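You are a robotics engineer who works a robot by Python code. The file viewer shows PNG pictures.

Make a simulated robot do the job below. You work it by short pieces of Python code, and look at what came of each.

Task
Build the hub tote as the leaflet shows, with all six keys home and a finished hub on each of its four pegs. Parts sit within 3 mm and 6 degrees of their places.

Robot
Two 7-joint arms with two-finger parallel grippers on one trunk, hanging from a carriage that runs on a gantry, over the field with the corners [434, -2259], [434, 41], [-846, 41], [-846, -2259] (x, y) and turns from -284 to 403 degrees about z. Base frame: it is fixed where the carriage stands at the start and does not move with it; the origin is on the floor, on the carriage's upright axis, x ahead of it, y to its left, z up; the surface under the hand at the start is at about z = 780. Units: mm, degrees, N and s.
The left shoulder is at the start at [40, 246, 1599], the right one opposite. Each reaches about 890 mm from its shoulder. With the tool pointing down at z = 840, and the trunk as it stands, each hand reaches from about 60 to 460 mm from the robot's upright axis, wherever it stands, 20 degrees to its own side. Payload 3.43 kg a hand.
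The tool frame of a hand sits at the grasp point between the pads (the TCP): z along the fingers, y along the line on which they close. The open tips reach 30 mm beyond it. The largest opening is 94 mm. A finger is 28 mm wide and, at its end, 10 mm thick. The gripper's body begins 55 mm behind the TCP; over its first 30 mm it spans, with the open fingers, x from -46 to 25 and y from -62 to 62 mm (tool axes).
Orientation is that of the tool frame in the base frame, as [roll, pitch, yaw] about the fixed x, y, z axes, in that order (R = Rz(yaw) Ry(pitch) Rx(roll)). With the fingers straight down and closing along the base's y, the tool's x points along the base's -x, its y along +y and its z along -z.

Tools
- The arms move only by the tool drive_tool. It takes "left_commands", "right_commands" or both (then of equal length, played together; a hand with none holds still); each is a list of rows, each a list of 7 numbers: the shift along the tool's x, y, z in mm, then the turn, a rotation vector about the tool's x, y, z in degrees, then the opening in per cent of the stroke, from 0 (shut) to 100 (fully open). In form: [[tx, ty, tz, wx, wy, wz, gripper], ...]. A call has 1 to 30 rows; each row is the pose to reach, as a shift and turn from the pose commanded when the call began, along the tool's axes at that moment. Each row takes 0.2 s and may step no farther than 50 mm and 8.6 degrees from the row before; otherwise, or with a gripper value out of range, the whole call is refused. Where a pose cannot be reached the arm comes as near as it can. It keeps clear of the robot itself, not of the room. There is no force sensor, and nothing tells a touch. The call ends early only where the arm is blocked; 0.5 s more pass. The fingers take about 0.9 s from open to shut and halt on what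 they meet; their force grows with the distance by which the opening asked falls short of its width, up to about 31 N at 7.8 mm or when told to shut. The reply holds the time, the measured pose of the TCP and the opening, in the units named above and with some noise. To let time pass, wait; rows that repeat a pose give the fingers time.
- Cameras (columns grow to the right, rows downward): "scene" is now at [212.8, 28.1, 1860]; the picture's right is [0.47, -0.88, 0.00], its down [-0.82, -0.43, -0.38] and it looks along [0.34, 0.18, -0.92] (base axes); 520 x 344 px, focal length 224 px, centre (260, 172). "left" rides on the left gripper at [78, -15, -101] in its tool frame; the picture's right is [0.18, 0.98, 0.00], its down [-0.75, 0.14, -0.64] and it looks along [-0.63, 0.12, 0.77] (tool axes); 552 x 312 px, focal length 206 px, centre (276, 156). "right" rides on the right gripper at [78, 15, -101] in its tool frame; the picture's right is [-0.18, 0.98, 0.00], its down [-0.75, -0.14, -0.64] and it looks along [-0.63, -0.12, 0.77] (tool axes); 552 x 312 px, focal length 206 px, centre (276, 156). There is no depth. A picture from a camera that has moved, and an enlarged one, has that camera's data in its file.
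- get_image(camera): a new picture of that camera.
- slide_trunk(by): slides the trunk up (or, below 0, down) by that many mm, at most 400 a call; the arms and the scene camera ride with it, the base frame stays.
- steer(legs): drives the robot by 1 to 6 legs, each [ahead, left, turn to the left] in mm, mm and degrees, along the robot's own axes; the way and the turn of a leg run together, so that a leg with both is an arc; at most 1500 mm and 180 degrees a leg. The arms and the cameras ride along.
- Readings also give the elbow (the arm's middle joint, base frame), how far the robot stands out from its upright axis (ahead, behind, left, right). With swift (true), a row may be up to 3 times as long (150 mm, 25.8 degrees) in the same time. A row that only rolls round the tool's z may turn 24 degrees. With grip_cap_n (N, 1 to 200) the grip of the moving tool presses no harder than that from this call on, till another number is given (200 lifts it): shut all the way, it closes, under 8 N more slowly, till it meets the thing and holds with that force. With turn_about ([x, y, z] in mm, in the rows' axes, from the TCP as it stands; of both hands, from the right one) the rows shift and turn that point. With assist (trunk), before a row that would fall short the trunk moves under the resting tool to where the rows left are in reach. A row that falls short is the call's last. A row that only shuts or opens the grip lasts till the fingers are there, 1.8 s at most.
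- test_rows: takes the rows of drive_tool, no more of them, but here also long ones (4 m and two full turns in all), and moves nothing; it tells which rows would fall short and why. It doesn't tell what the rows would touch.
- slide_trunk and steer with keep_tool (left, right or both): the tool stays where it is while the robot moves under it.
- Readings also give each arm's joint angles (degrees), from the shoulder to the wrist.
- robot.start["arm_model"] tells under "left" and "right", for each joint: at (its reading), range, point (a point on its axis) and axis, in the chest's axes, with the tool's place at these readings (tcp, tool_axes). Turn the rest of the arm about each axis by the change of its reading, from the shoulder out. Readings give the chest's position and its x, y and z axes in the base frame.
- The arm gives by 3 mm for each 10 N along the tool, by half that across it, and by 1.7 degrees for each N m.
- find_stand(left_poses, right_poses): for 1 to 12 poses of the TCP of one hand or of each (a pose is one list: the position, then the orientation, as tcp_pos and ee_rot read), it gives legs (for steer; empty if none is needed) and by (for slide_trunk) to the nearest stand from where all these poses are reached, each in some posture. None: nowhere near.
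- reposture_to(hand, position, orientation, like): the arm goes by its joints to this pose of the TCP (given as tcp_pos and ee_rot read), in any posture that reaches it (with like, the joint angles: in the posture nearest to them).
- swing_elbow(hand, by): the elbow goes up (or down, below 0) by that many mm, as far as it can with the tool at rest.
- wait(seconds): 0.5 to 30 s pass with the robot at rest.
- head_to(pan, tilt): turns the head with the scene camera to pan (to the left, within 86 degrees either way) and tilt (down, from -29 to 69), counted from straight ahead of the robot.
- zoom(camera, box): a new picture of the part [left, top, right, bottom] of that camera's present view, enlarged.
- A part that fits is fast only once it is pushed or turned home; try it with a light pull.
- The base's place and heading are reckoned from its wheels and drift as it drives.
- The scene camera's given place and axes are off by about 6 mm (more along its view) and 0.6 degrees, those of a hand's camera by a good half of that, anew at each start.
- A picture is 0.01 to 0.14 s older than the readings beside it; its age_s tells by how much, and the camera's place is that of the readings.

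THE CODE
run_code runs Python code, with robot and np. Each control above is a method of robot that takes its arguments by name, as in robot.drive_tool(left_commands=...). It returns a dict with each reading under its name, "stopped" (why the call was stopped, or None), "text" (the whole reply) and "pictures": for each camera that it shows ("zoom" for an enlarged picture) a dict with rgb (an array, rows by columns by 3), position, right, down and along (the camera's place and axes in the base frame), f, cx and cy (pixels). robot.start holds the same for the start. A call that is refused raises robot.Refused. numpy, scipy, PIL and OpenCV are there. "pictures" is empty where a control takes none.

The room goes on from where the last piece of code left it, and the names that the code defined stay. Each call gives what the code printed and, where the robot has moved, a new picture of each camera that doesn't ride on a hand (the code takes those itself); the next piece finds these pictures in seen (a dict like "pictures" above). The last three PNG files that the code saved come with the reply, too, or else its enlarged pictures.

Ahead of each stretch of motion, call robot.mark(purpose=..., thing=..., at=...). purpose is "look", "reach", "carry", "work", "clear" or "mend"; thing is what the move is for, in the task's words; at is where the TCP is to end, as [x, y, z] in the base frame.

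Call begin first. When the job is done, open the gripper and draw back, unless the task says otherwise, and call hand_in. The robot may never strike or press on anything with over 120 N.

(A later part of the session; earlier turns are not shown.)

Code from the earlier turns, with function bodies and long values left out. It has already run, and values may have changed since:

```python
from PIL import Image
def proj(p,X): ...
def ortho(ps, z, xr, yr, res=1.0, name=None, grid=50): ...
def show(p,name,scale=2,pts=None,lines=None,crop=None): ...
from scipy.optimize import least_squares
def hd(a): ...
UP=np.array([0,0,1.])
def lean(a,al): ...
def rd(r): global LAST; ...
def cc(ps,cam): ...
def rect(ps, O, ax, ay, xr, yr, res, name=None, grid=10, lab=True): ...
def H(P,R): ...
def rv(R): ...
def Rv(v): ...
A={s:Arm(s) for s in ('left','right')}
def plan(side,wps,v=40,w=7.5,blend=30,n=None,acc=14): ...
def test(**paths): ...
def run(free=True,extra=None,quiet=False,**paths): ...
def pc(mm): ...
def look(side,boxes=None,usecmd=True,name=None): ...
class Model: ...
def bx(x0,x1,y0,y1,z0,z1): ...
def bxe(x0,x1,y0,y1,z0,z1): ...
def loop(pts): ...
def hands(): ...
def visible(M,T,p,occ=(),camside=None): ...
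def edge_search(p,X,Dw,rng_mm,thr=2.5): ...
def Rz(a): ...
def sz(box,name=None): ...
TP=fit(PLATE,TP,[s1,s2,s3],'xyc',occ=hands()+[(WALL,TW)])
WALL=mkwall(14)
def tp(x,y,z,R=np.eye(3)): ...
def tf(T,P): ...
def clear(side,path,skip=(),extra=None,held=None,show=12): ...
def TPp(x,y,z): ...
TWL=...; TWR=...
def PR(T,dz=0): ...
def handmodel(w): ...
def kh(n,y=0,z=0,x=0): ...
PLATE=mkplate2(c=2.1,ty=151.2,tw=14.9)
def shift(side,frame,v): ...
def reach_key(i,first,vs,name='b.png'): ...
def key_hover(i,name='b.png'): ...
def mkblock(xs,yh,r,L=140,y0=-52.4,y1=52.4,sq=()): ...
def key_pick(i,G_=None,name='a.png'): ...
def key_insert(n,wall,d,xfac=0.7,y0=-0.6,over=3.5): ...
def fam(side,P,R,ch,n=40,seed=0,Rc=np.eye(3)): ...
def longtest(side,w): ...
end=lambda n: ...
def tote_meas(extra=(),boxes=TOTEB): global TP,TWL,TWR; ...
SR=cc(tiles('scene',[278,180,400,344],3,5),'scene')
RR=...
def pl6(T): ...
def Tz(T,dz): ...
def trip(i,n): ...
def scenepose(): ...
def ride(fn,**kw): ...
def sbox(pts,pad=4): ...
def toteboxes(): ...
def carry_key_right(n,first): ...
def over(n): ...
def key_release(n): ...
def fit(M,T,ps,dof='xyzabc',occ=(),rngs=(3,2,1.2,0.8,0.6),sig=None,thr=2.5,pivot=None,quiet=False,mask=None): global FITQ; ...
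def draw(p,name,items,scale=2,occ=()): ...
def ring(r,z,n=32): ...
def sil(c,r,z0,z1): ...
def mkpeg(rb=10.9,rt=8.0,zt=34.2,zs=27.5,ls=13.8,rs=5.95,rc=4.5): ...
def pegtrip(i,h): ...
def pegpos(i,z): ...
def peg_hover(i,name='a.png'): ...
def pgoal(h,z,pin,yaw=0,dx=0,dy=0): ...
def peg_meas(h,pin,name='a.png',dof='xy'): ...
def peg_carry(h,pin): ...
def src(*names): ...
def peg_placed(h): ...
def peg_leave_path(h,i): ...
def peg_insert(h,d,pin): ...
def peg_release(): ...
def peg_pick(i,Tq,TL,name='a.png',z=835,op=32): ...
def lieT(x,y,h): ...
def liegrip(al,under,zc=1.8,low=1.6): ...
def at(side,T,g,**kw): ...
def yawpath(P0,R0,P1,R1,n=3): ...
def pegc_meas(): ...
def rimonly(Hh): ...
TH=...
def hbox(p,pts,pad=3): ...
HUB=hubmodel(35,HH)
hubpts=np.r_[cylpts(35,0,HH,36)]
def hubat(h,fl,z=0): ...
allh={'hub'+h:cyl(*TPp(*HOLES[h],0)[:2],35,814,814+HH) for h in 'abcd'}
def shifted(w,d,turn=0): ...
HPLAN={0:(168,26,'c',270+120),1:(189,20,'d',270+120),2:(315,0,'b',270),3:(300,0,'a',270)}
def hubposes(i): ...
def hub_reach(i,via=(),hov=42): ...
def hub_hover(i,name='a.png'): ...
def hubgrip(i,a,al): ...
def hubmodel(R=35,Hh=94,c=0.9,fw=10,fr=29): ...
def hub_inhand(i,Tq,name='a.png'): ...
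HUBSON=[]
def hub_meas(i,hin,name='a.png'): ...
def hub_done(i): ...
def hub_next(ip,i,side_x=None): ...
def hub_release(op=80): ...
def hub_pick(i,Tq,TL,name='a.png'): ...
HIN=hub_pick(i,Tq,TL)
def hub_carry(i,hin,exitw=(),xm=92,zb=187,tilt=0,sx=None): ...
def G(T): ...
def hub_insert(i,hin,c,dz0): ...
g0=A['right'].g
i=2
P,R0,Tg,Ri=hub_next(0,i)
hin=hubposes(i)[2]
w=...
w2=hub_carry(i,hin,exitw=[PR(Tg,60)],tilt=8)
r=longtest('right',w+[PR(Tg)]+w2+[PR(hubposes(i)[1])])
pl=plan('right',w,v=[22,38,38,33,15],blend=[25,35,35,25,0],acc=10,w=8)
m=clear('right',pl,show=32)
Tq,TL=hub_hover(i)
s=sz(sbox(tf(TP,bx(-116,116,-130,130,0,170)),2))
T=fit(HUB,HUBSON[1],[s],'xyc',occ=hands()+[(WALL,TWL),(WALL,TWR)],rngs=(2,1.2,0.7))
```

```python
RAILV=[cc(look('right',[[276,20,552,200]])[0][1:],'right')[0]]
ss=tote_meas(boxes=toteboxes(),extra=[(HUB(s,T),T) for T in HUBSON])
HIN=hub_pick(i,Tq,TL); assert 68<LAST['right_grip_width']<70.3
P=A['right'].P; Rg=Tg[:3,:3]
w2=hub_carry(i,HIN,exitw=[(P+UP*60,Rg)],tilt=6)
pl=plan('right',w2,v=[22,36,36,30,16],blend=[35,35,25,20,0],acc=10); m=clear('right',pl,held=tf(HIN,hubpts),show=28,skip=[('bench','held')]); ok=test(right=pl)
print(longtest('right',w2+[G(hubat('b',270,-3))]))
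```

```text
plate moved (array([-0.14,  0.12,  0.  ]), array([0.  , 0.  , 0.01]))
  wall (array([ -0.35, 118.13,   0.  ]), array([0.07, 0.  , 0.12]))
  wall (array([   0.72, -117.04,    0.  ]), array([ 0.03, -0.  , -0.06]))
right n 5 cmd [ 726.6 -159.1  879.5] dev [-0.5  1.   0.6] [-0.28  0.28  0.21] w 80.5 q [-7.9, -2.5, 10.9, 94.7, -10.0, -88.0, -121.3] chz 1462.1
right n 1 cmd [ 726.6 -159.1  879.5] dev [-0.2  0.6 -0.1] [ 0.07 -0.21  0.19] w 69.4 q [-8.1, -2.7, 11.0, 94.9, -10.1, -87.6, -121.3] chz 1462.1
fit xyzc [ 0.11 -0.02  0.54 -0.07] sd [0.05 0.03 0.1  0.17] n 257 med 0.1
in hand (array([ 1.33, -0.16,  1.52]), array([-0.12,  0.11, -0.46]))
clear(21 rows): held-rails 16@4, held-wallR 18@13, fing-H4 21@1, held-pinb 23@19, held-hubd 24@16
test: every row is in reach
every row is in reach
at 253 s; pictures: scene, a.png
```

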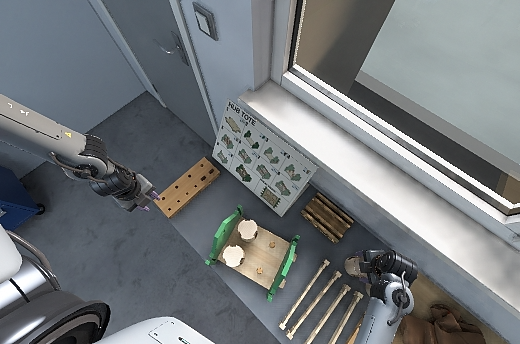

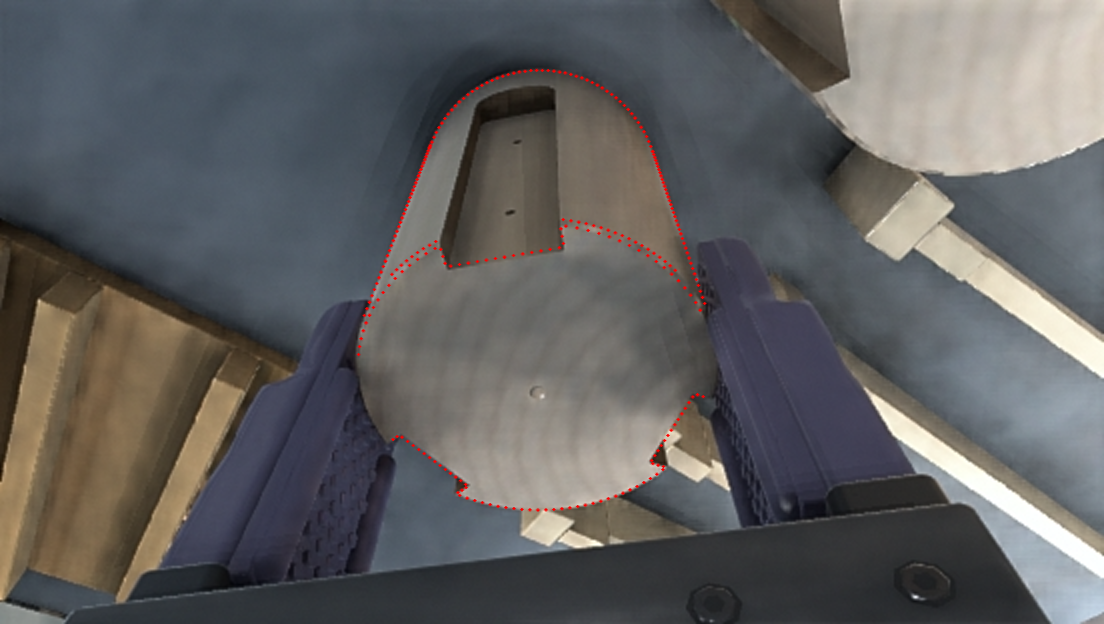

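```python
robot.mark(purpose='carry',thing='hub',at=[float(v) for v in G(hubat('b',270))[0]])
run(right=pl)
d=hub_meas(i,HIN)
s=sz(sbox(tf(TP,bx(-20,116,-130,20,0,170)),2)); draw(s,'b.png',[(HUB,A['right'].T@HIN),(PLATE,TP)],occ=hands()+[(WALL,TWL),(WALL,TWR)]);
```

```text
right n 21 cmd [568.5 122.4 950.6] dev [ 0.5 -0.4 -0.7] [ 0.17  0.17 -0.02] w 69.4 q [-4.4, 2.1, -44.5, 102.5, -1.2, -96.4, -44.4] chz 1462.0
plate seen [ 0.53  0.02 -0.44] (141, 0.02528654152393909) hub in hand (array([ 0.09,  0.19, -0.19]), array([ 0.13, -0.18, -0.03])) (267, 0.08032554786680503) 
 hub vs peg [-0.18  0.28 39.11] tilt [-0.  -0.   0.1] by readings [ 0.16 -0.18 38.33]
at 257 s; pictures: scene, a.png, b.png
```

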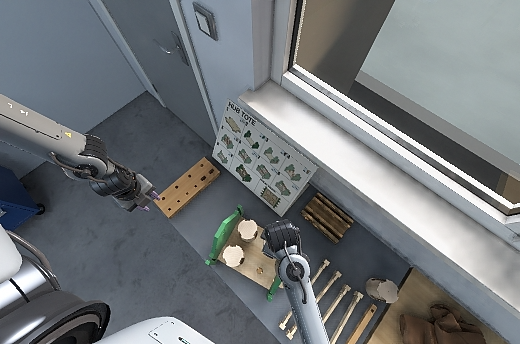

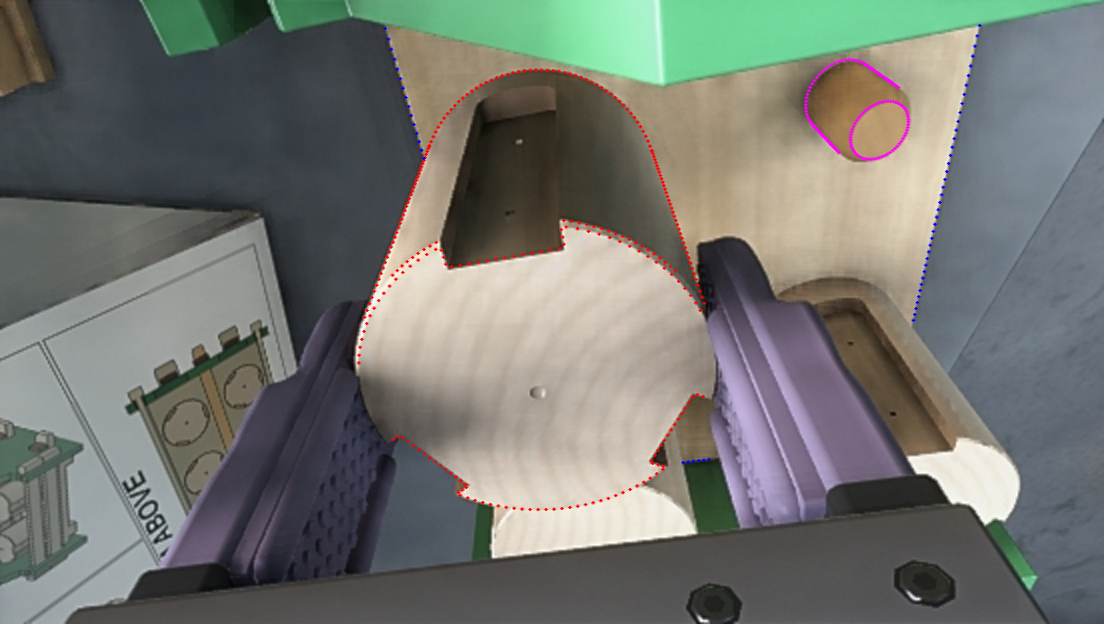

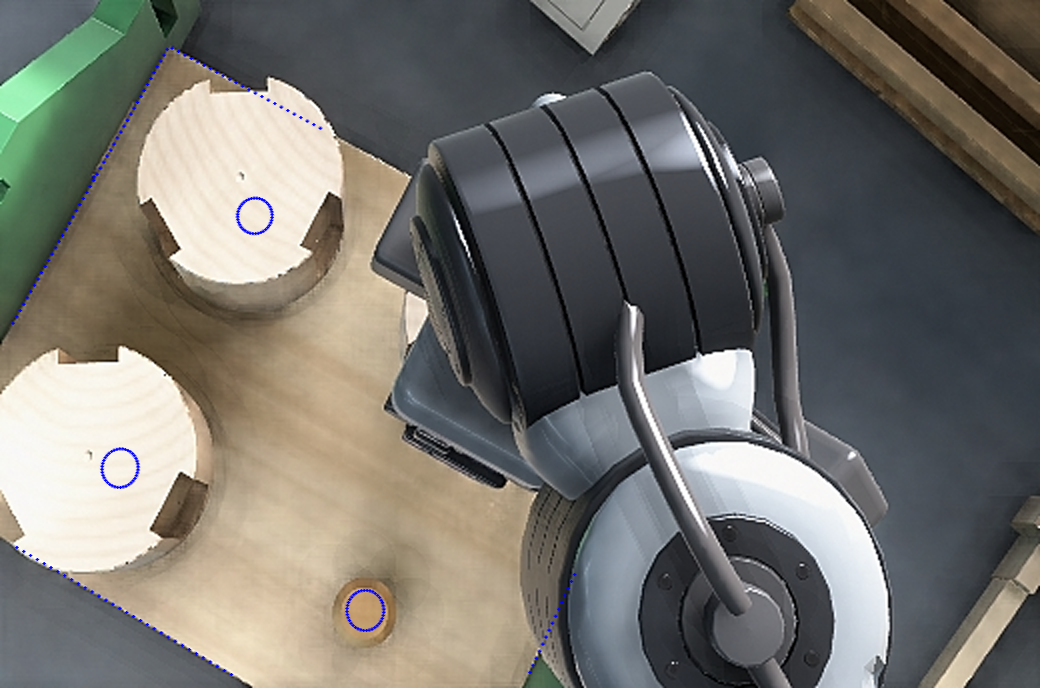

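```python
d=hub_insert(i,HIN,(0,-0.1),38.8)
hub_done(2)
i=3; P,R0,Tg,Ri=hub_next(2,i); hin=hubposes(i)[2]
w=[(P+UP*55,None),(TPp(62,-58,250),Ri(0.15)),(TPp(85,-170,245),Ri(0.4)),(Tg[:3,3]+[-15,35,85],Tg[:3,:3]),(Tg[:3,3]+UP*34,Tg[:3,:3])]
w2=hub_carry(i,hin,exitw=[PR(Tg,60)],tilt=6); r=longtest('right',w+[PR(Tg)]+w2+[PR(hubposes(i)[1])]); print(r)
g0=A['right'].g; A['right'].g=pc(80)
pl=plan('right',w,v=[22,38,38,33,15],blend=[25,30,35,25,0],acc=10,w=8); m=clear('right',pl,show=32); ok=test(right=pl); A['right'].g=g0
```

```text
right n 4 cmd [568.6 122.3 934.6] dev [-1.4  0.  -0.3] [ 0.16  0.16 -0.02] w 69.4 q [-4.4, 2.2, -44.7, 99.9, -1.2, -93.8, -44.1] chz 1462.0
dev -0.7 -0.3
right n 6 cmd [568.6 122.3 907.9] dev [ 1.6 -1.1  4.9] [ 0.12 -0.06 -0.03] w 69.4 q [-4.2, 2.2, -44.7, 96.4, -1.4, -90.4, -44.0] chz 1462.3
went -37.1 of -38.8
plate seen [ 0.66 -0.   -0.66] (38, 0.07134778818673576) hub in hand (array([-0.14,  0.3 , -0.19]), array([ 0.19, -0.05, -0.07])) (196, 0.0673566116813546) 
 hub vs peg [-0.01 -0.06 -0.54] tilt [0.2 0.1 0. ] by readings [ 1.46 -1.43  1.23]
right hand would fall short: row 8, 9 (row 8: joint 4 at its end (1 is at the shoulder); short by 59.0 mm and 2.0 degrees; another posture of the arm reaches the last pose; with assist the robot looks for a place from which the ro
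clear(22 rows): fing-hubb 2@1, fing-H4 9@22, cam-wallR 16@1, fing-wallR 16@8, body-wallR 30@1, fing-pinb 32@1
test: every row is in reach
at 260 s; pictures: scene, a.png
```

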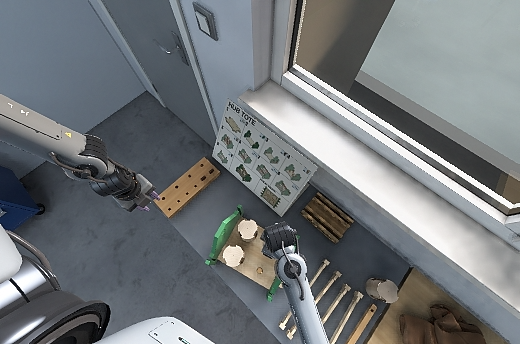

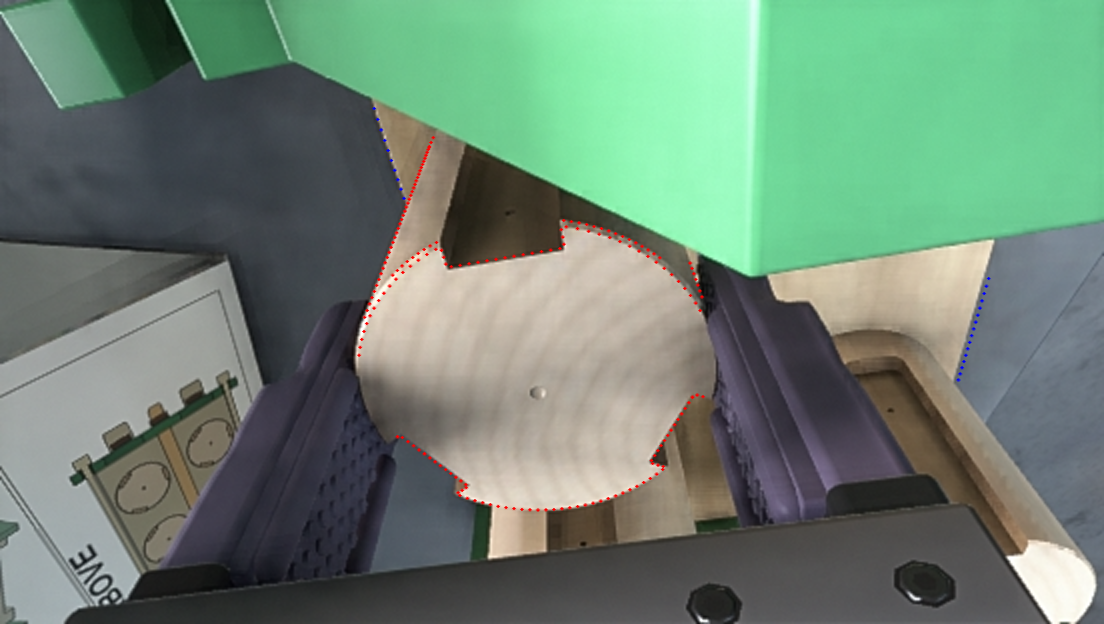

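```python
def hub4_carry(hin,P,Rg):
    def G(T): T=T@np.linalg.inv(hin); return (T[:3,3],T[:3,:3])
    Rf=G(hubat('a',270))[1]; Ri=lambda f: Rv(rv(Rf@Rg.T)*f)@Rg; Rt=Rv(TP[:3,0]*5)
    return [(P+UP*60,Rg),(G(tp(95,-190,187,Rz(270)))[0],Rt@Ri(0.75)),(G(tp(84,-40,185,Rz(270)))[0],Rt@Rf),(G(tp(-48,-46,160,Rz(270)))[0],Rf),G(hubat('a',270,80)),G(hubat('a',270,39))]
r=longtest('right',w+[PR(Tg)]+hub4_carry(hin,Tg[:3,3],Tg[:3,:3])+[PR(hubposes(i)[1])]); print(r); assert r.startswith('every')
hub_release()
pl=plan('right',w,v=[22,38,38,33,15],blend=[25,30,35,25,0],acc=10,w=8)
robot.mark(purpose='reach',thing='hub',at=[float(v) for v in Tg[:3,3]])
run(right=pl)
Tq,TL=hub_hover(i)
RAILV+=cc(look('right',[[276,0,552,170]])[0][1:],'right')
s=sz(sbox(tf(TP,bx(-116,116,-130,130,0,170)),2)); T=fit(HUB,HUBSON[2],[s],'xyc',occ=hands()+[(WALL,TWL),(WALL,TWR)],rngs=(2,1.2,0.7)); draw(s,'c.png',[(HUB,T),(PLATE,TP)],occ=hands()+[(WALL,TWL),(WALL,TWR)]);
```

```text
right hand would fall short: row 10 (row 10: the arm would meet the robot's body; short by 10.0 mm and 0.0 degrees; another posture of the arm reaches the last pose; with assist the robot looks for a place from which the rows are 
Traceback (most recent call last):
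  File "code156", line 5, in <module>
    r=longtest('right',w+[PR(Tg)]+hub4_carry(hin,Tg[:3,3],Tg[:3,:3])+[PR(hubposes(i)[1])]); print(r); assert r.startswith('every')
                                                                                                             ~~~~~~~~~~~~^^^^^^^^^
AssertionError
at 260 s; pictures: scene
```

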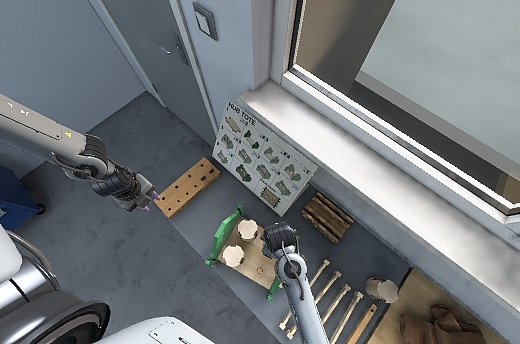

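```python
def hub4_carry(hin,P,Rg,x3=-32,z3=148,t3=0):
    def G(T): T=T@np.linalg.inv(hin); return (T[:3,3],T[:3,:3])
    Rf=G(hubat('a',270))[1]; Ri=lambda f: Rv(rv(Rf@Rg.T)*f)@Rg; Rt=Rv(TP[:3,0]*5)
    return [(P+UP*60,Rg),(G(tp(95,-190,187,Rz(270)))[0],Rt@Ri(0.75)),(G(tp(84,-40,185,Rz(270)))[0],Rt@Rf),(G(tp(x3,-46,z3,Rz(270)))[0],Rv(TP[:3,0]*t3)@Rf),G(hubat('a',270,70)),G(hubat('a',270,39))]
for x3,z3,t3 in ((-32,150,0),(-40,148,0),(-40,148,5)):
    print(x3,z3,t3,longtest('right',w+[PR(Tg)]+hub4_carry(hin,Tg[:3,3],Tg[:3,:3],x3,z3,t3)+[PR(hubposes(i)[1])])[:120])
base=w+[PR(Tg)]+hub4_carry(hin,Tg[:3,3],Tg[:3,:3])
for al in (0,10,20):
    for nm,ws in (('front',[(TPp(-96,0,200),lean(285,al)),(TPp(-96,0,75),None)]),('back',[(TPp(96,0,200),lean(285,al)),(TPp(96,0,75),None)]),('bar',[(TPp(0,-430,190),lean(285,al)),(TPp(0,-141,190),None)])):
        print(al,nm,longtest('right',w[:4]+ws)[:130])
```

```text
-32 150 0 every row is in reach
-40 148 0 every row is in reach
-40 148 5 every row is in reach
0 front right hand would fall short: row 5 (row 5: the arm would meet the robot's body; short by 11.0 mm and 0.0 degrees; another posture 
0 back every row is in reach
0 bar every row is in reach
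10 front every row is in reach
10 back every row is in reach
10 bar every row is in reach
20 front every row is in reach
20 back right hand would fall short: row 5, 6 (row 5: the arm would meet the robot's body; short by 58.0 mm and 3.0 degrees; another postu
20 bar every row is in reach
at 260 s; pictures: scene
```

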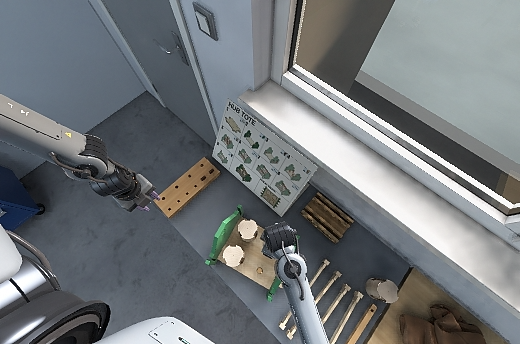

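```python
hub_release()
pl=plan('right',w,v=[22,38,38,33,15],blend=[25,30,35,25,0],acc=10,w=8)
robot.mark(purpose='reach',thing='hub',at=[float(v) for v in Tg[:3,3]])
run(right=pl)
Tq,TL=hub_hover(i)
RAILV+=cc(look('right',[[276,0,552,170]])[0][1:],'right')
s=sz(sbox(tf(TP,bx(-116,116,-130,130,0,170)),2)); T=fit(HUB,HUBSON[2],[s],'xyc',occ=hands()+[(WALL,TWL),(WALL,TWR)],rngs=(2,1.2,0.7)); draw(s,'c.png',[(HUB,T),(PLATE,TP)],occ=hands()+[(WALL,TWL),(WALL,TWR)]);
```

```text
right n 2 cmd [568.6 122.3 910.9] dev [ 0.7 -0.1  0.2] [ 0.09  0.04 -0.02] w 80.2 q [-4.2, 2.2, -44.6, 96.2, -1.5, -90.2, -44.0] chz 1461.9
right n 22 cmd [ 717.1 -260.7  913.2] dev [0.8 0.8 0.4] [ 0.05 -0.09  0.09] w 80.2 q [-5.9, -8.5, 31.8, 101.1, -6.6, -95.3, -130.9] chz 1461.8
fit xyzc [ 0.29  0.59  0.04 -0.09] sd [0.05 0.03 0.09 0.2 ] n 302 med 0.07
fit xyc [-0.34 -0.11 -0.04] sd [0.05 0.04 0.17] n 319 med 0.43
at 266 s; pictures: scene, a.png, c.png
```

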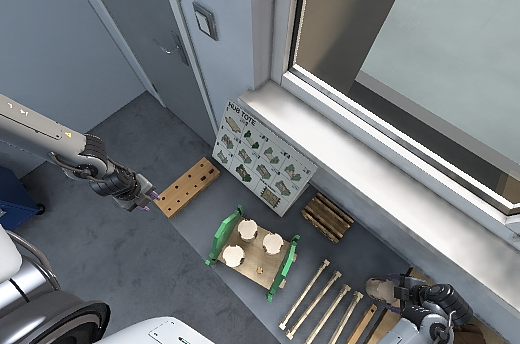

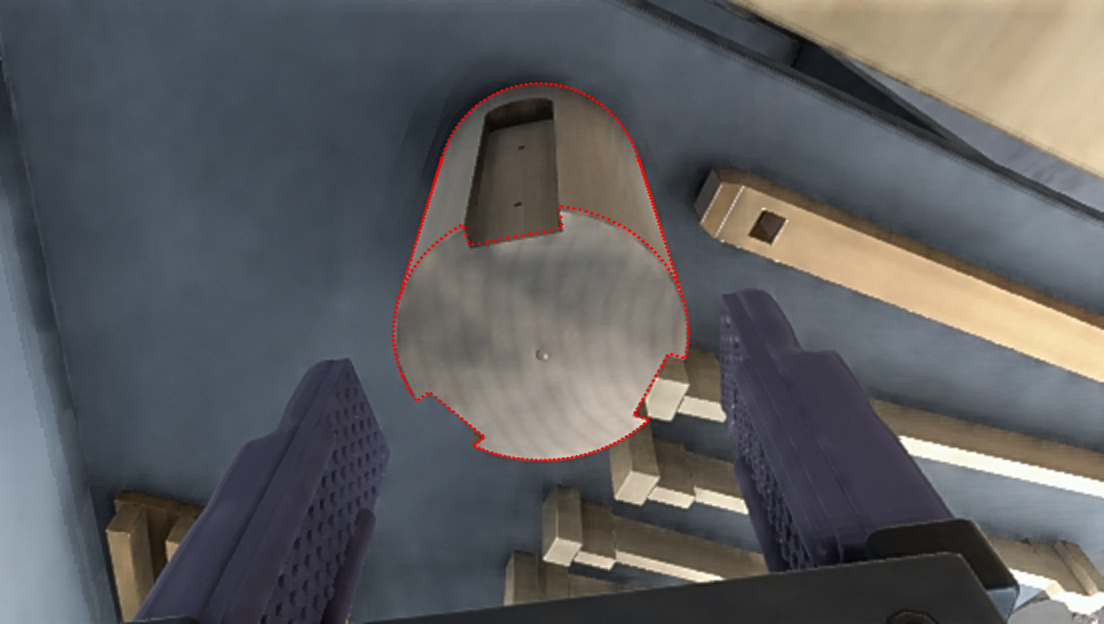

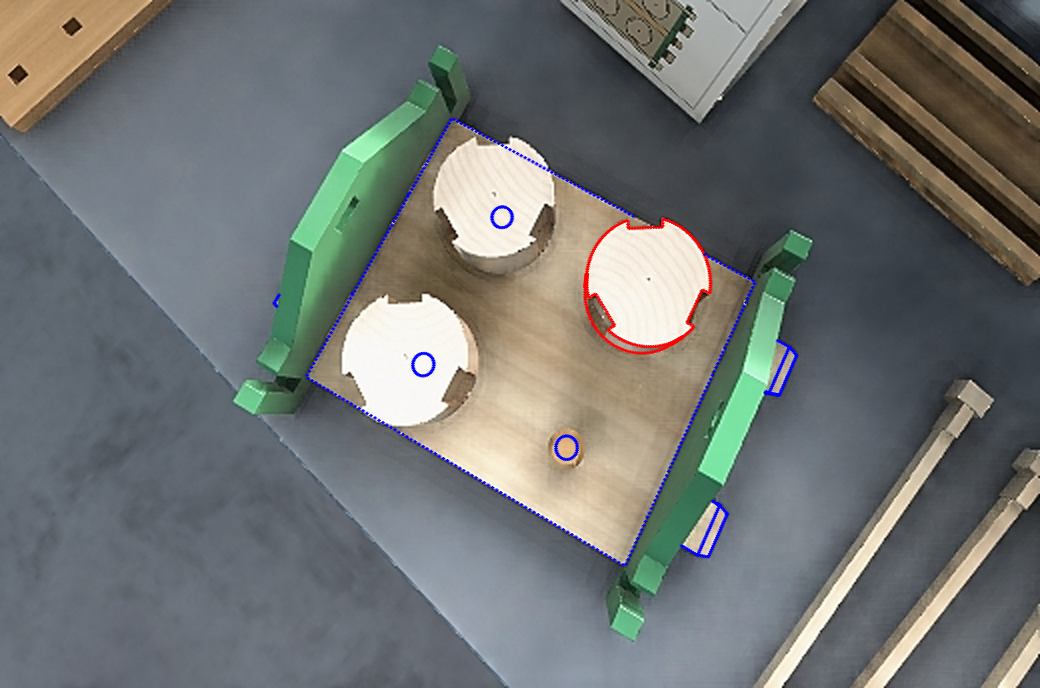

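```python
RAILV+=cc(look('right',[[280,20,400,100],[260,110,380,200]])[0][1:],'right')
HIN=hub_pick(i,Tq,TL); assert 68<LAST['right_grip_width']<70.3
RAILV+=cc(look('right',[[330,40,552,190]])[0][1:],'right')
P=A['right'].P; Rg=Tg[:3,:3]
w2=hub4_carry(HIN,P,Rg,-42,150,3)
pl=plan('right',w2,v=[22,36,36,32,28,16],blend=[35,35,25,14,20,0],acc=10); m=clear('right',pl,held=tf(HIN,hubpts),show=28,skip=[('bench','held')]); ok=test(right=pl)
print(longtest('right',w2+[G(hubat('a',270,-3))]))
```

```text
right n 5 cmd [ 716.7 -261.2  879.5] dev [ 0.8 -0.2 -1. ] [-0.04 -0.14  0.09] w 80.2 q [-5.8, -7.7, 31.9, 95.3, -7.1, -89.8, -130.5] chz 1461.8
right n 1 cmd [ 716.7 -261.2  879.5] dev [ 1.1  0.  -1.1] [-0.14  0.04  0.21] w 69.4 q [-5.8, -7.6, 31.8, 95.2, -7.0, -89.9, -130.4] chz 1461.8
fit xyzc [ 0.08 -0.05  0.46 -0.01] sd [0.06 0.03 0.09 0.18] n 270 med 0.09
in hand (array([-0.19, -0.01,  0.9 ]), array([-0.03,  0.15, -0.42]))
clear(25 rows): held-rails 6@3, held-wallR 17@15, held-hubb 19@21, fing-hubb 20@24, held-hubc 23@21, held-pina 23@24
test: every row is in reach
every row is in reach
at 268 s; pictures: scene, a.png
```

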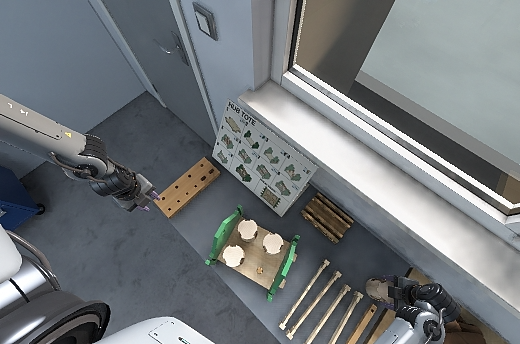

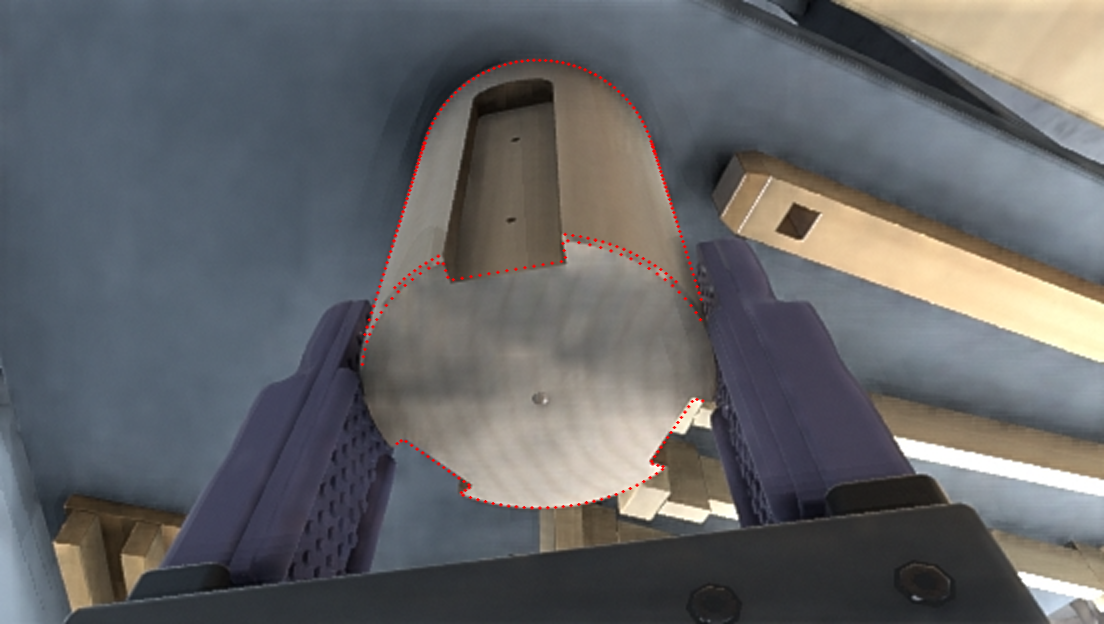

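```python
w2[0]=(P+UP*78+[3,0,0],Rg)
pl=plan('right',w2,v=[24,36,36,32,28,16],blend=[25,35,25,14,20,0],acc=10); m=clear('right',pl,held=tf(HIN,hubpts),show=28,skip=[('bench','held')]); assert m>5 and test(right=pl)
robot.mark(purpose='carry',thing='hub',at=[float(v) for v in G(hubat('a',270))[0]])
run(right=pl)
d=hub_meas(i,HIN)
s=sz(sbox(tf(TP,bx(-116,20,-130,20,0,170)),2)); draw(s,'b.png',[(HUB,A['right'].T@HIN),(PLATE,TP)],occ=hands()+[(WALL,TWL),(WALL,TWR)]);
```

```text
clear(26 rows): held-rails 6@1, held-wallR 17@16, fing-hubb 20@25, held-hubb 20@22, held-pina 23@25, held-hubc 23@22
test: every row is in reach
right n 26 cmd [472.4  94.7 951.1] dev [0.9 0.6 0.6] [-0.06  0.02 -0.04] w 69.4 q [-12.0, 11.6, -53.8, 113.2, -4.1, -92.8, -31.4] chz 1462.4
plate seen [-0.1 -0.   0. ] (66, 0.11371605313678476) hub in hand (array([ 0.21,  0.12, -0.18]), array([ 0.13, -0.24, -0.05])) (264, 0.061647098275264184) 
 hub vs peg [ 0.62  0.1  39.02] tilt [ 0.1 -0.3 -0.1] by readings [ 0.95  0.3  39.55]
at 274 s; pictures: scene, a.png, b.png
```

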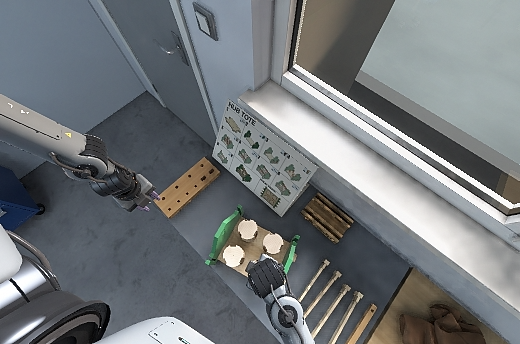

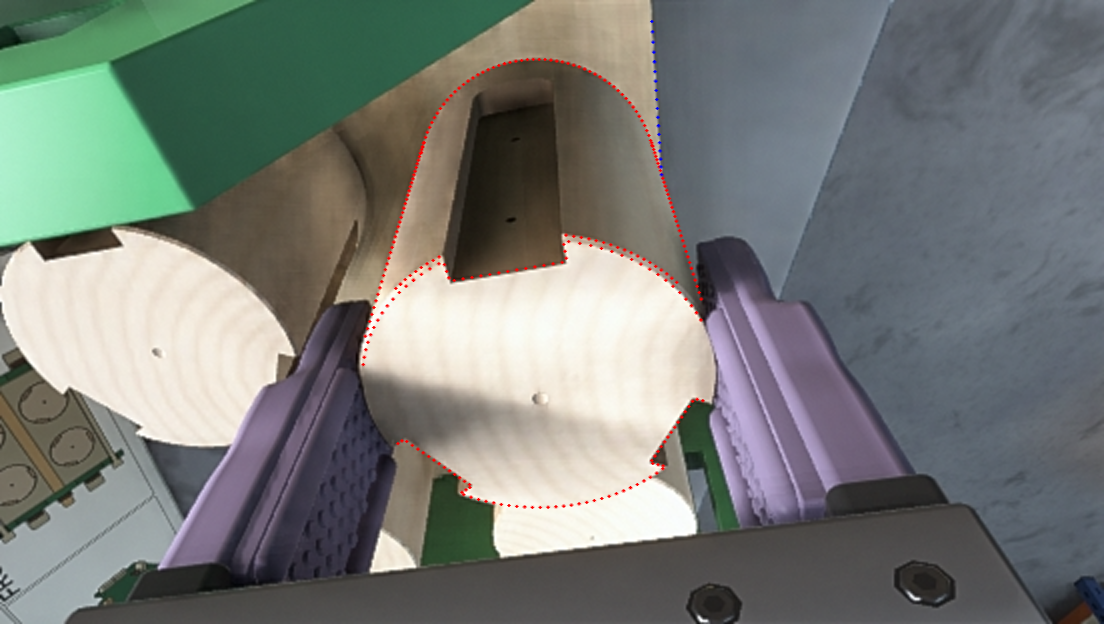

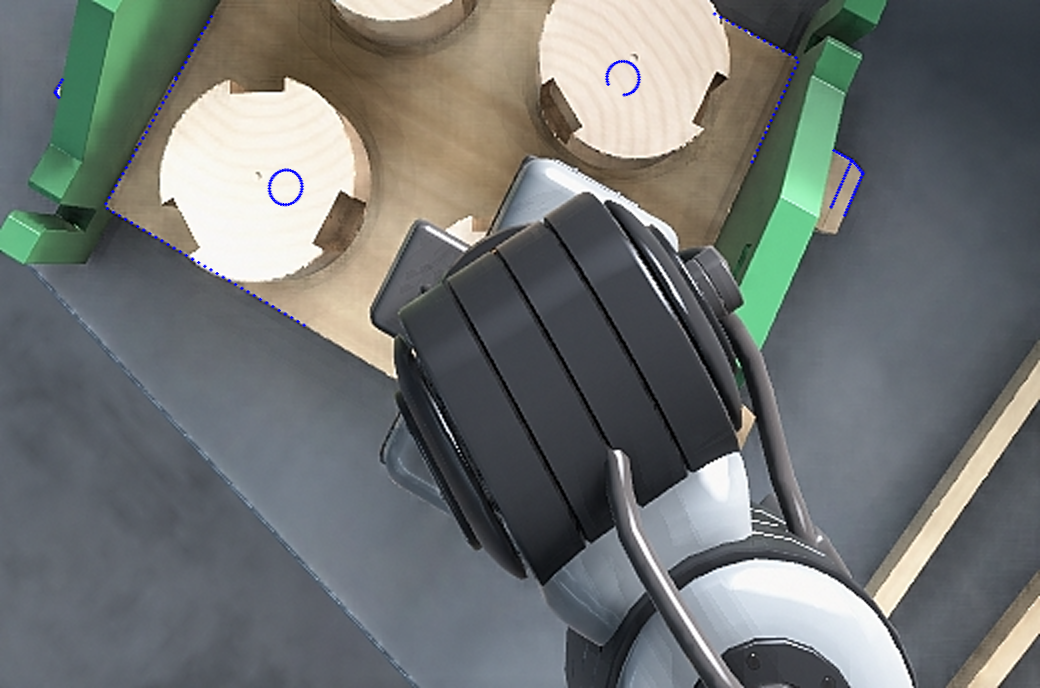

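```python
d=hub_insert(i,HIN,(-0.5,-0.1),38.6)
hub_done(3)
o=ortho(SR,812,(355,690),(-320,-50),0.3,'b.png',grid=20)
show(RAILV[3],'c.png')
```

```text
right n 4 cmd [472.1  94.5 935.2] dev [-0.2  0.7  0.4] [-0.05  0.01 -0.03] w 69.4 q [-11.8, 11.9, -54.1, 110.8, -4.1, -90.2, -31.0] chz 1462.4
dev 0.5 0.4
right n 6 cmd [472.1  94.5 909.9] dev [0.8 1.6 4.1] [-0.01  0.23 -0.11] w 69.3 q [-11.7, 11.6, -53.8, 107.0, -4.3, -86.8, -31.1] chz 1462.6
went -37.7 of -38.6
plate seen [ 0.64 -0.87 -1.47] (126, 0.0818567665623032) hub in hand (array([ 0.27,  0.05, -0.05]), array([ 0.09, -0.24, -0.04])) (237, 0.09812350834528509) 
 hub vs peg [-0.81  1.58  1.22] tilt [-0.1 -0.2 -0. ] by readings [0.43 1.35 1.86]
at 277 s; pictures: scene, a.png, b.png, c.png
```

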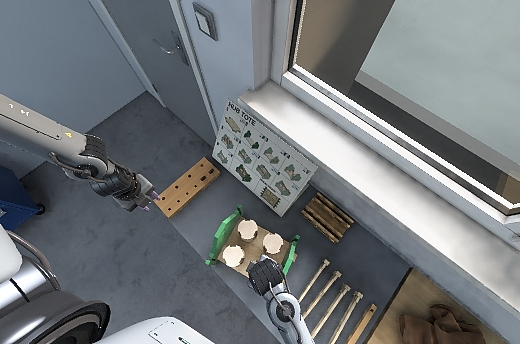

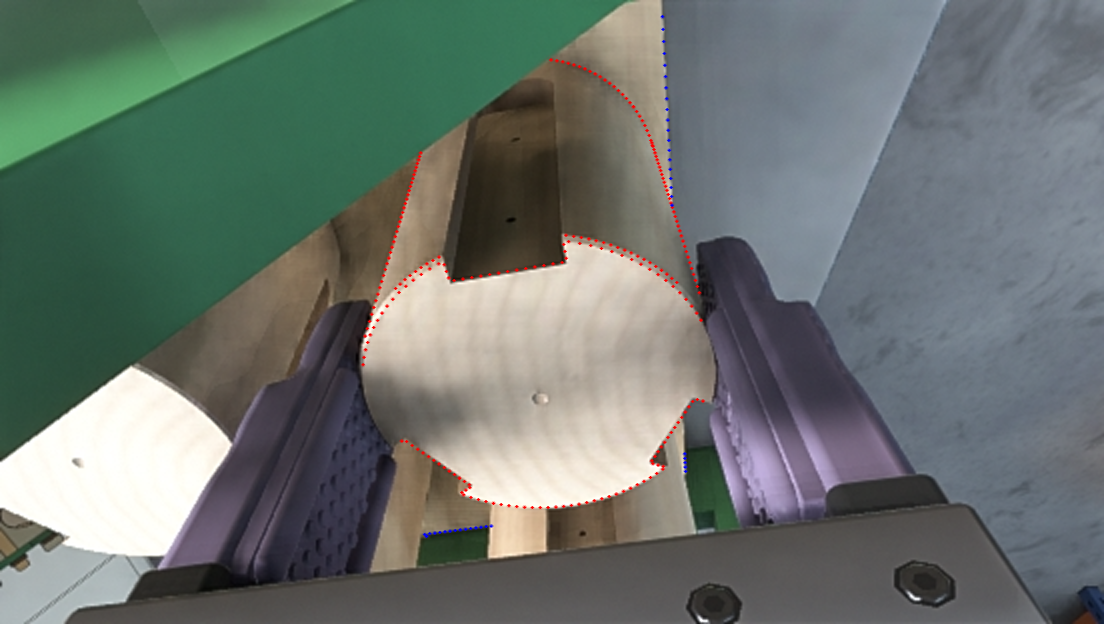

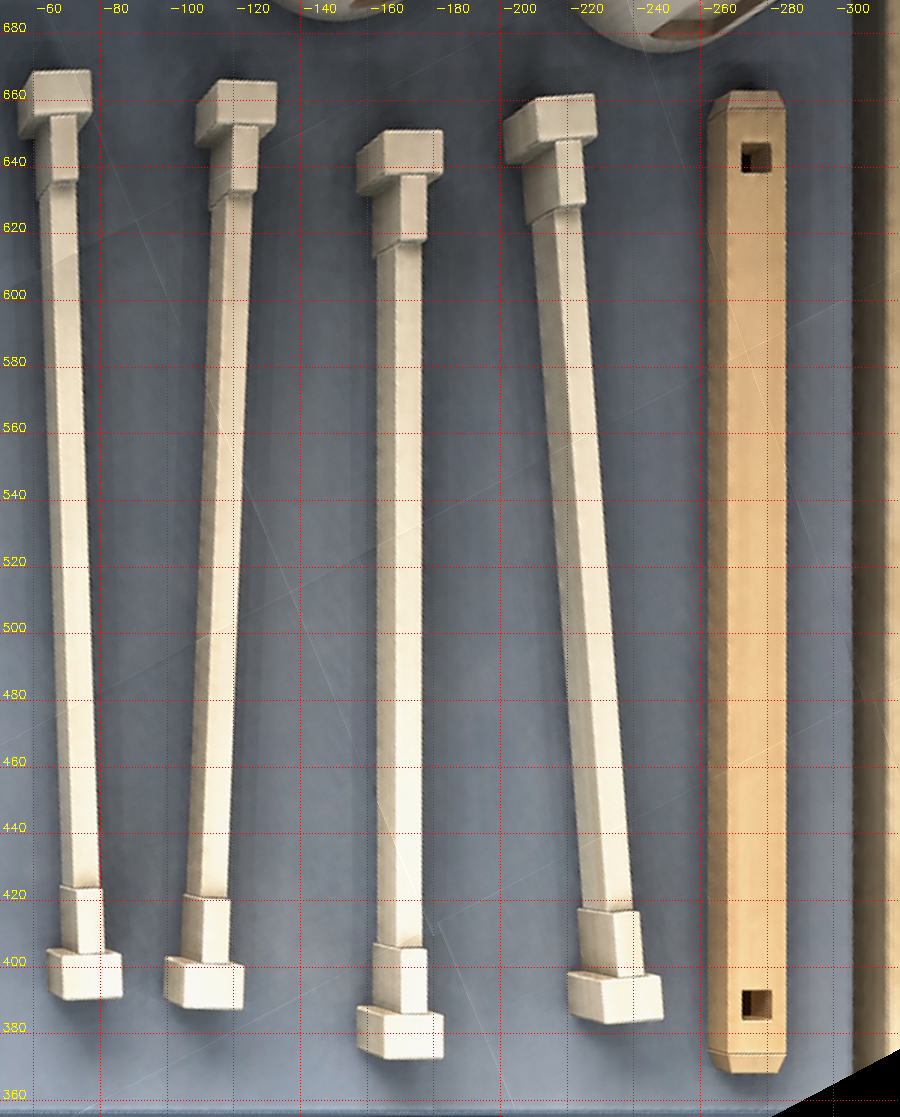

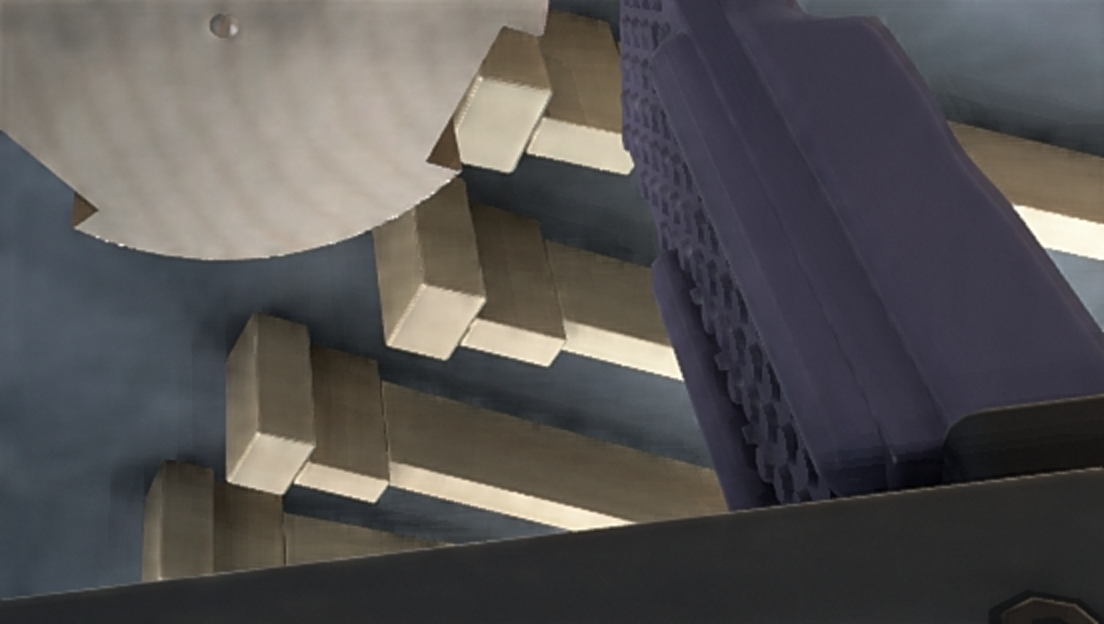

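```python
print(len(SR),len(RR),[p['position'].round() for p in SR[:1]+RR+RAILV])
# rail 3 side plane
O=np.array([511.5,-173.8,780]); ax=hd(0)
im=[rect(ps,O,ax,UP,(60,150),(-5,50),0.1,grid=10) for ps in (RAILV[3:4],RAILV[1:2])]
O2=np.array([511.5,-166,780]); im2=rect(SR,O2,ax,UP,(60,150),(-5,50),0.1,grid=10)
Image.fromarray(np.vstack([im[0],im2])).save('a.png')
show(RR[0],'b.png')
```

```text
15 6 [array([ 461.,   64., 1758.]), array([ 574., -445., 1120.]), array([ 574., -445., 1120.]), array([ 574., -445., 1120.]), array([ 574., -445., 1120.]), array([ 574., -445., 1120.]), array([ 574., -445., 1120.]), array([ 772., -226., 1010.]), array([ 746., -341., 1005.]), array([ 746., -341., 1005.]), array([ 746., -341., 1005.]), array([ 745., -341.,  972.])]
at 277 s; pictures: a.png, b.png
```

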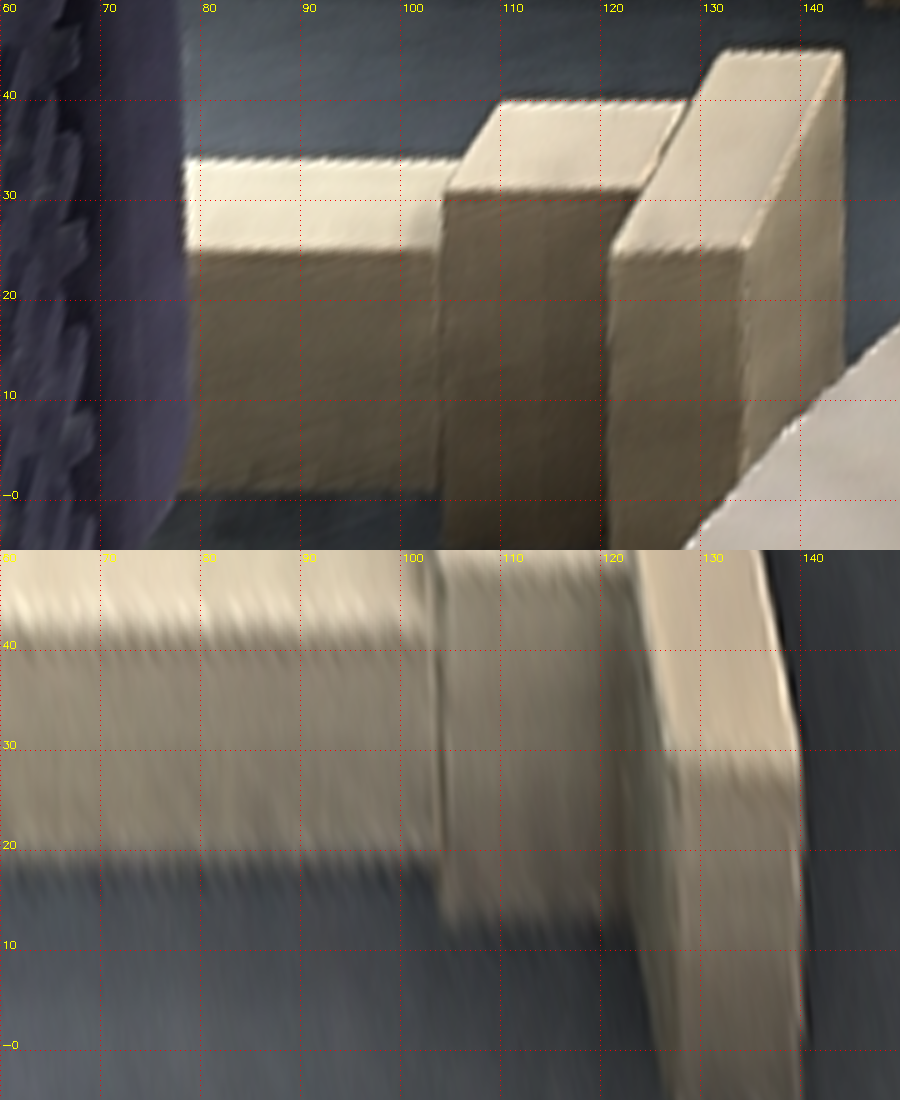

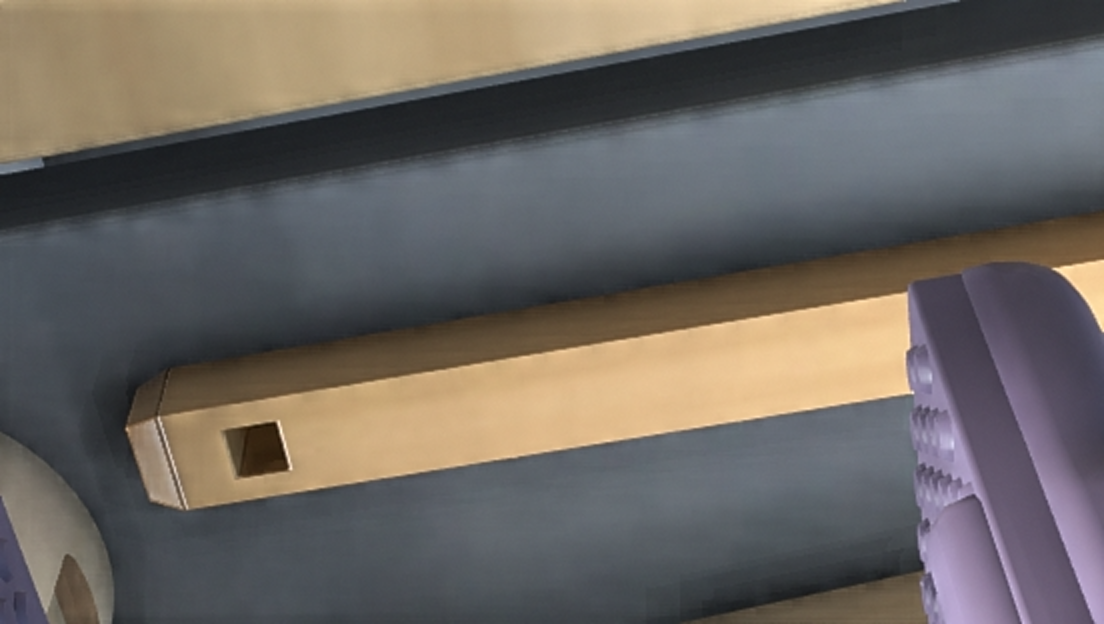

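```python
def railgeo(d):
    tb,tn,wh,hn,zb0,zb1,x1,x2,x3=d
    B=[(-x1,x1,-tb/2,tb/2,zb0,zb1)]
    for s in (-1,1): B+=[(s*x1,s*x2,-tn/2,tn/2,0,hn),(s*x2,s*x3,-wh/2,wh/2,0,hn)]
    ed=bxe(*B[0])[:4]
    for k,b in enumerate(B[1:]):
        e=bxe(*b)
        if k%2==0: e=[x for x in e if not (x[0][0]==b[1] and x[1][0]==b[1])]
        ed+=e
    return [bx(*b) for b in B],ed
def bargeo(d):
    w,h,L,cl,cw,xk,k=d; pc_=bx(-L+cl,L-cl,-w/2,w/2,0,h)+bx(-L,L,-w/2+cw,w/2-cw,cw,h-cw)
    ed=bxe(-L+cl,L-cl,-w/2,w/2,0,h)+bxe(-L,L,-w/2+cw,w/2-cw,cw,h-cw)[4:]
    for s in (-1,1):
        ed+=loop([(s*xk-k/2,-k/2,h),(s*xk+k/2,-k/2,h),(s*xk+k/2,k/2,h),(s*xk-k/2,k/2,h)])
        ed+=[((s*(L-cl),a*w/2,z0),(s*L,a*(w/2-cw),z1)) for a in (-1,1) for z0,z1 in ((0,cw),(h,h-cw))]
    return [pc_],ed
def fitdims(geo,d0,Ts,ps,occf,rngs=(3,2,1.2,0.8,0.6)):
    d0=np.array(d0,float); ed0=np.array(geo(d0)[1],float); ns=[max(2,int(np.linalg.norm(b-a)/2.5)) for a,b in ed0]
    ei=np.concatenate([[k]*n for k,n in enumerate(ns)]); tt=np.concatenate([(np.arange(n)+.5)/n for n in ns])[:,None]
    def pts(d): e=np.array(geo(d)[1],float); return e[ei,0]*(1-tt)+e[ei,1]*tt
    D=ed0[ei,1]-ed0[ei,0]; D/=np.linalg.norm(D,axis=1)[:,None]; nd=len(d0)
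    cams=sorted({tuple(p['position'].round()) for p in ps}); ci=[cams.index(tuple(p['position'].round())) for p in ps]
    x=np.r_[d0,np.zeros(3*len(Ts)+3*len(cams))]; sig=np.r_[[5]*nd,[10]*(3*len(Ts)),[0.4]*(3*len(cams))]; x0=x.copy()
    TT=lambda x,k: Ts[k]@H((x[nd+3*k],x[nd+3*k+1],0),Rz(x[nd+3*k+2])); off=lambda x,c: x[nd+3*len(Ts)+3*c:][:3]
    for rg in rngs:
        M=Model(*geo(x[:nd])); M.P=pts(x[:nd]); M.D=D; data=[]
        for k in range(len(Ts)):
            for p,c in zip(ps,ci):
                T=TT(x,k); T[:3,3]+=off(x,c); ok=visible(M,T,p,occf(p)+[(M,TT(x,j)) for j in range(len(Ts)) if j!=k])
                if ok.sum()<3: continue
                q,n,good,ppm=edge_search(p,tf(T,M.P[ok]),D[ok]@T[:3,:3].T,rg,2.5); data.append((k,p,c,np.where(ok)[0][good],q[good],n[good],ppm[good]))
        def res(x):
            P=pts(x[:nd]); return np.concatenate([((proj(p,tf(TT(x,k),P[ix])+off(x,c))-q)*n).sum(1)/ppm for k,p,c,ix,q,n,ppm in data])
        def f(x):
            r=res(x); c=max(rg*0.3,0.2); return np.r_[np.sign(r)*c*np.sqrt(np.log1p((r/c)**2))/0.3,(x-x0)/sig]
        x=least_squares(f,x,max_nfev=8).x
    print('dims',x[:nd].round(2),'n',len(res(x)),'med',np.median(abs(res(x))).round(2),'cam offs',x[nd+3*len(Ts):].round(1)); return x[:nd],[TT(x,k) for k in range(len(Ts))]
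def occf(p):
    o=[(HUB(p,T),T) for T in TH]
    if p['position'][2]<1300:
        Rt=np.stack([p['right'],p['down'],p['along']],1)@np.linalg.inv(np.array([[-0.18,0.98,0],[-0.75,-0.14,-0.64],[-0.63,-0.12,0.77]]).T)
        o.append((handmodel(60 if p['position'][2]>1100 else 80),H(p['position']-Rt@[78,15,-101],Rt),'right'))
    return o
TR0=[H([529.5,-72.5,780],Rz(2.0)),H([526.5,-118,780],Rz(-2.1)),H([511.5,-173.5,780],Rz(0)),H([522,-229,780],Rz(4.5))]
PS=SR+RR+RAILV[:4]
DR,TR=fitdims(railgeo,[8,8.4,18,36,6,30,106,126,139],TR0,PS,occf)
RAIL=Model(*railgeo(DR)); print([(T[:2,3].round(1),round(rv(T[:3,:3])[2],2)) for T in TR])
DB,(TBAR,)=fitdims(bargeo,[18,18,149,5,2,129,9],[H([516,-283,780],Rz(0))],PS,lambda p:occf(p)+[(RAIL,T) for T in TR]); BAR=Model(*bargeo(DB)); print(TBAR[:2,3],rv(TBAR[:3,:3]))
draw(RAILV[3],'a.png',[(RAIL,T) for T in TR]); draw(RAILV[2],'b.png',[(BAR,TBAR)]);
k=int(np.argmin([np.linalg.norm(proj(p,[[650,-230,800]])[0]-[260,172]) for p in SR])); draw(SR[k],'c.png',[(RAIL,T) for T in TR]+[(BAR,TBAR)]);
```

```text
dims [  7.84   7.81  17.64  35.43   5.96  29.49 105.97 125.79 138.73] n 5879 med 0.07 cam offs [-0.2  0.3  0.1  0.2 -0.3 -0.3  0.3  0.1 -0.5 -0.4 -0.1 -0.3]
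[(array([529.7, -72.9]), np.float64(1.93)), (array([ 526.7, -118.6]), np.float64(-2.15)), (array([ 511.8, -173.4]), np.float64(-0.0)), (array([ 522.6, -228.9]), np.float64(4.27))]
dims [ 17.84  17.42 149.94   6.05   1.81 129.12   9.13] n 2046 med 0.05 cam offs [-0.3  0.2 -0.1  0.1 -0.2 -0.2  0.4  0.1 -0.3 -0.1 -0.1  0.4]
[ 516.79518979 -282.38796294] [ 0.          0.         -0.02448695]
at 277 s; pictures: a.png, b.png, c.png
```

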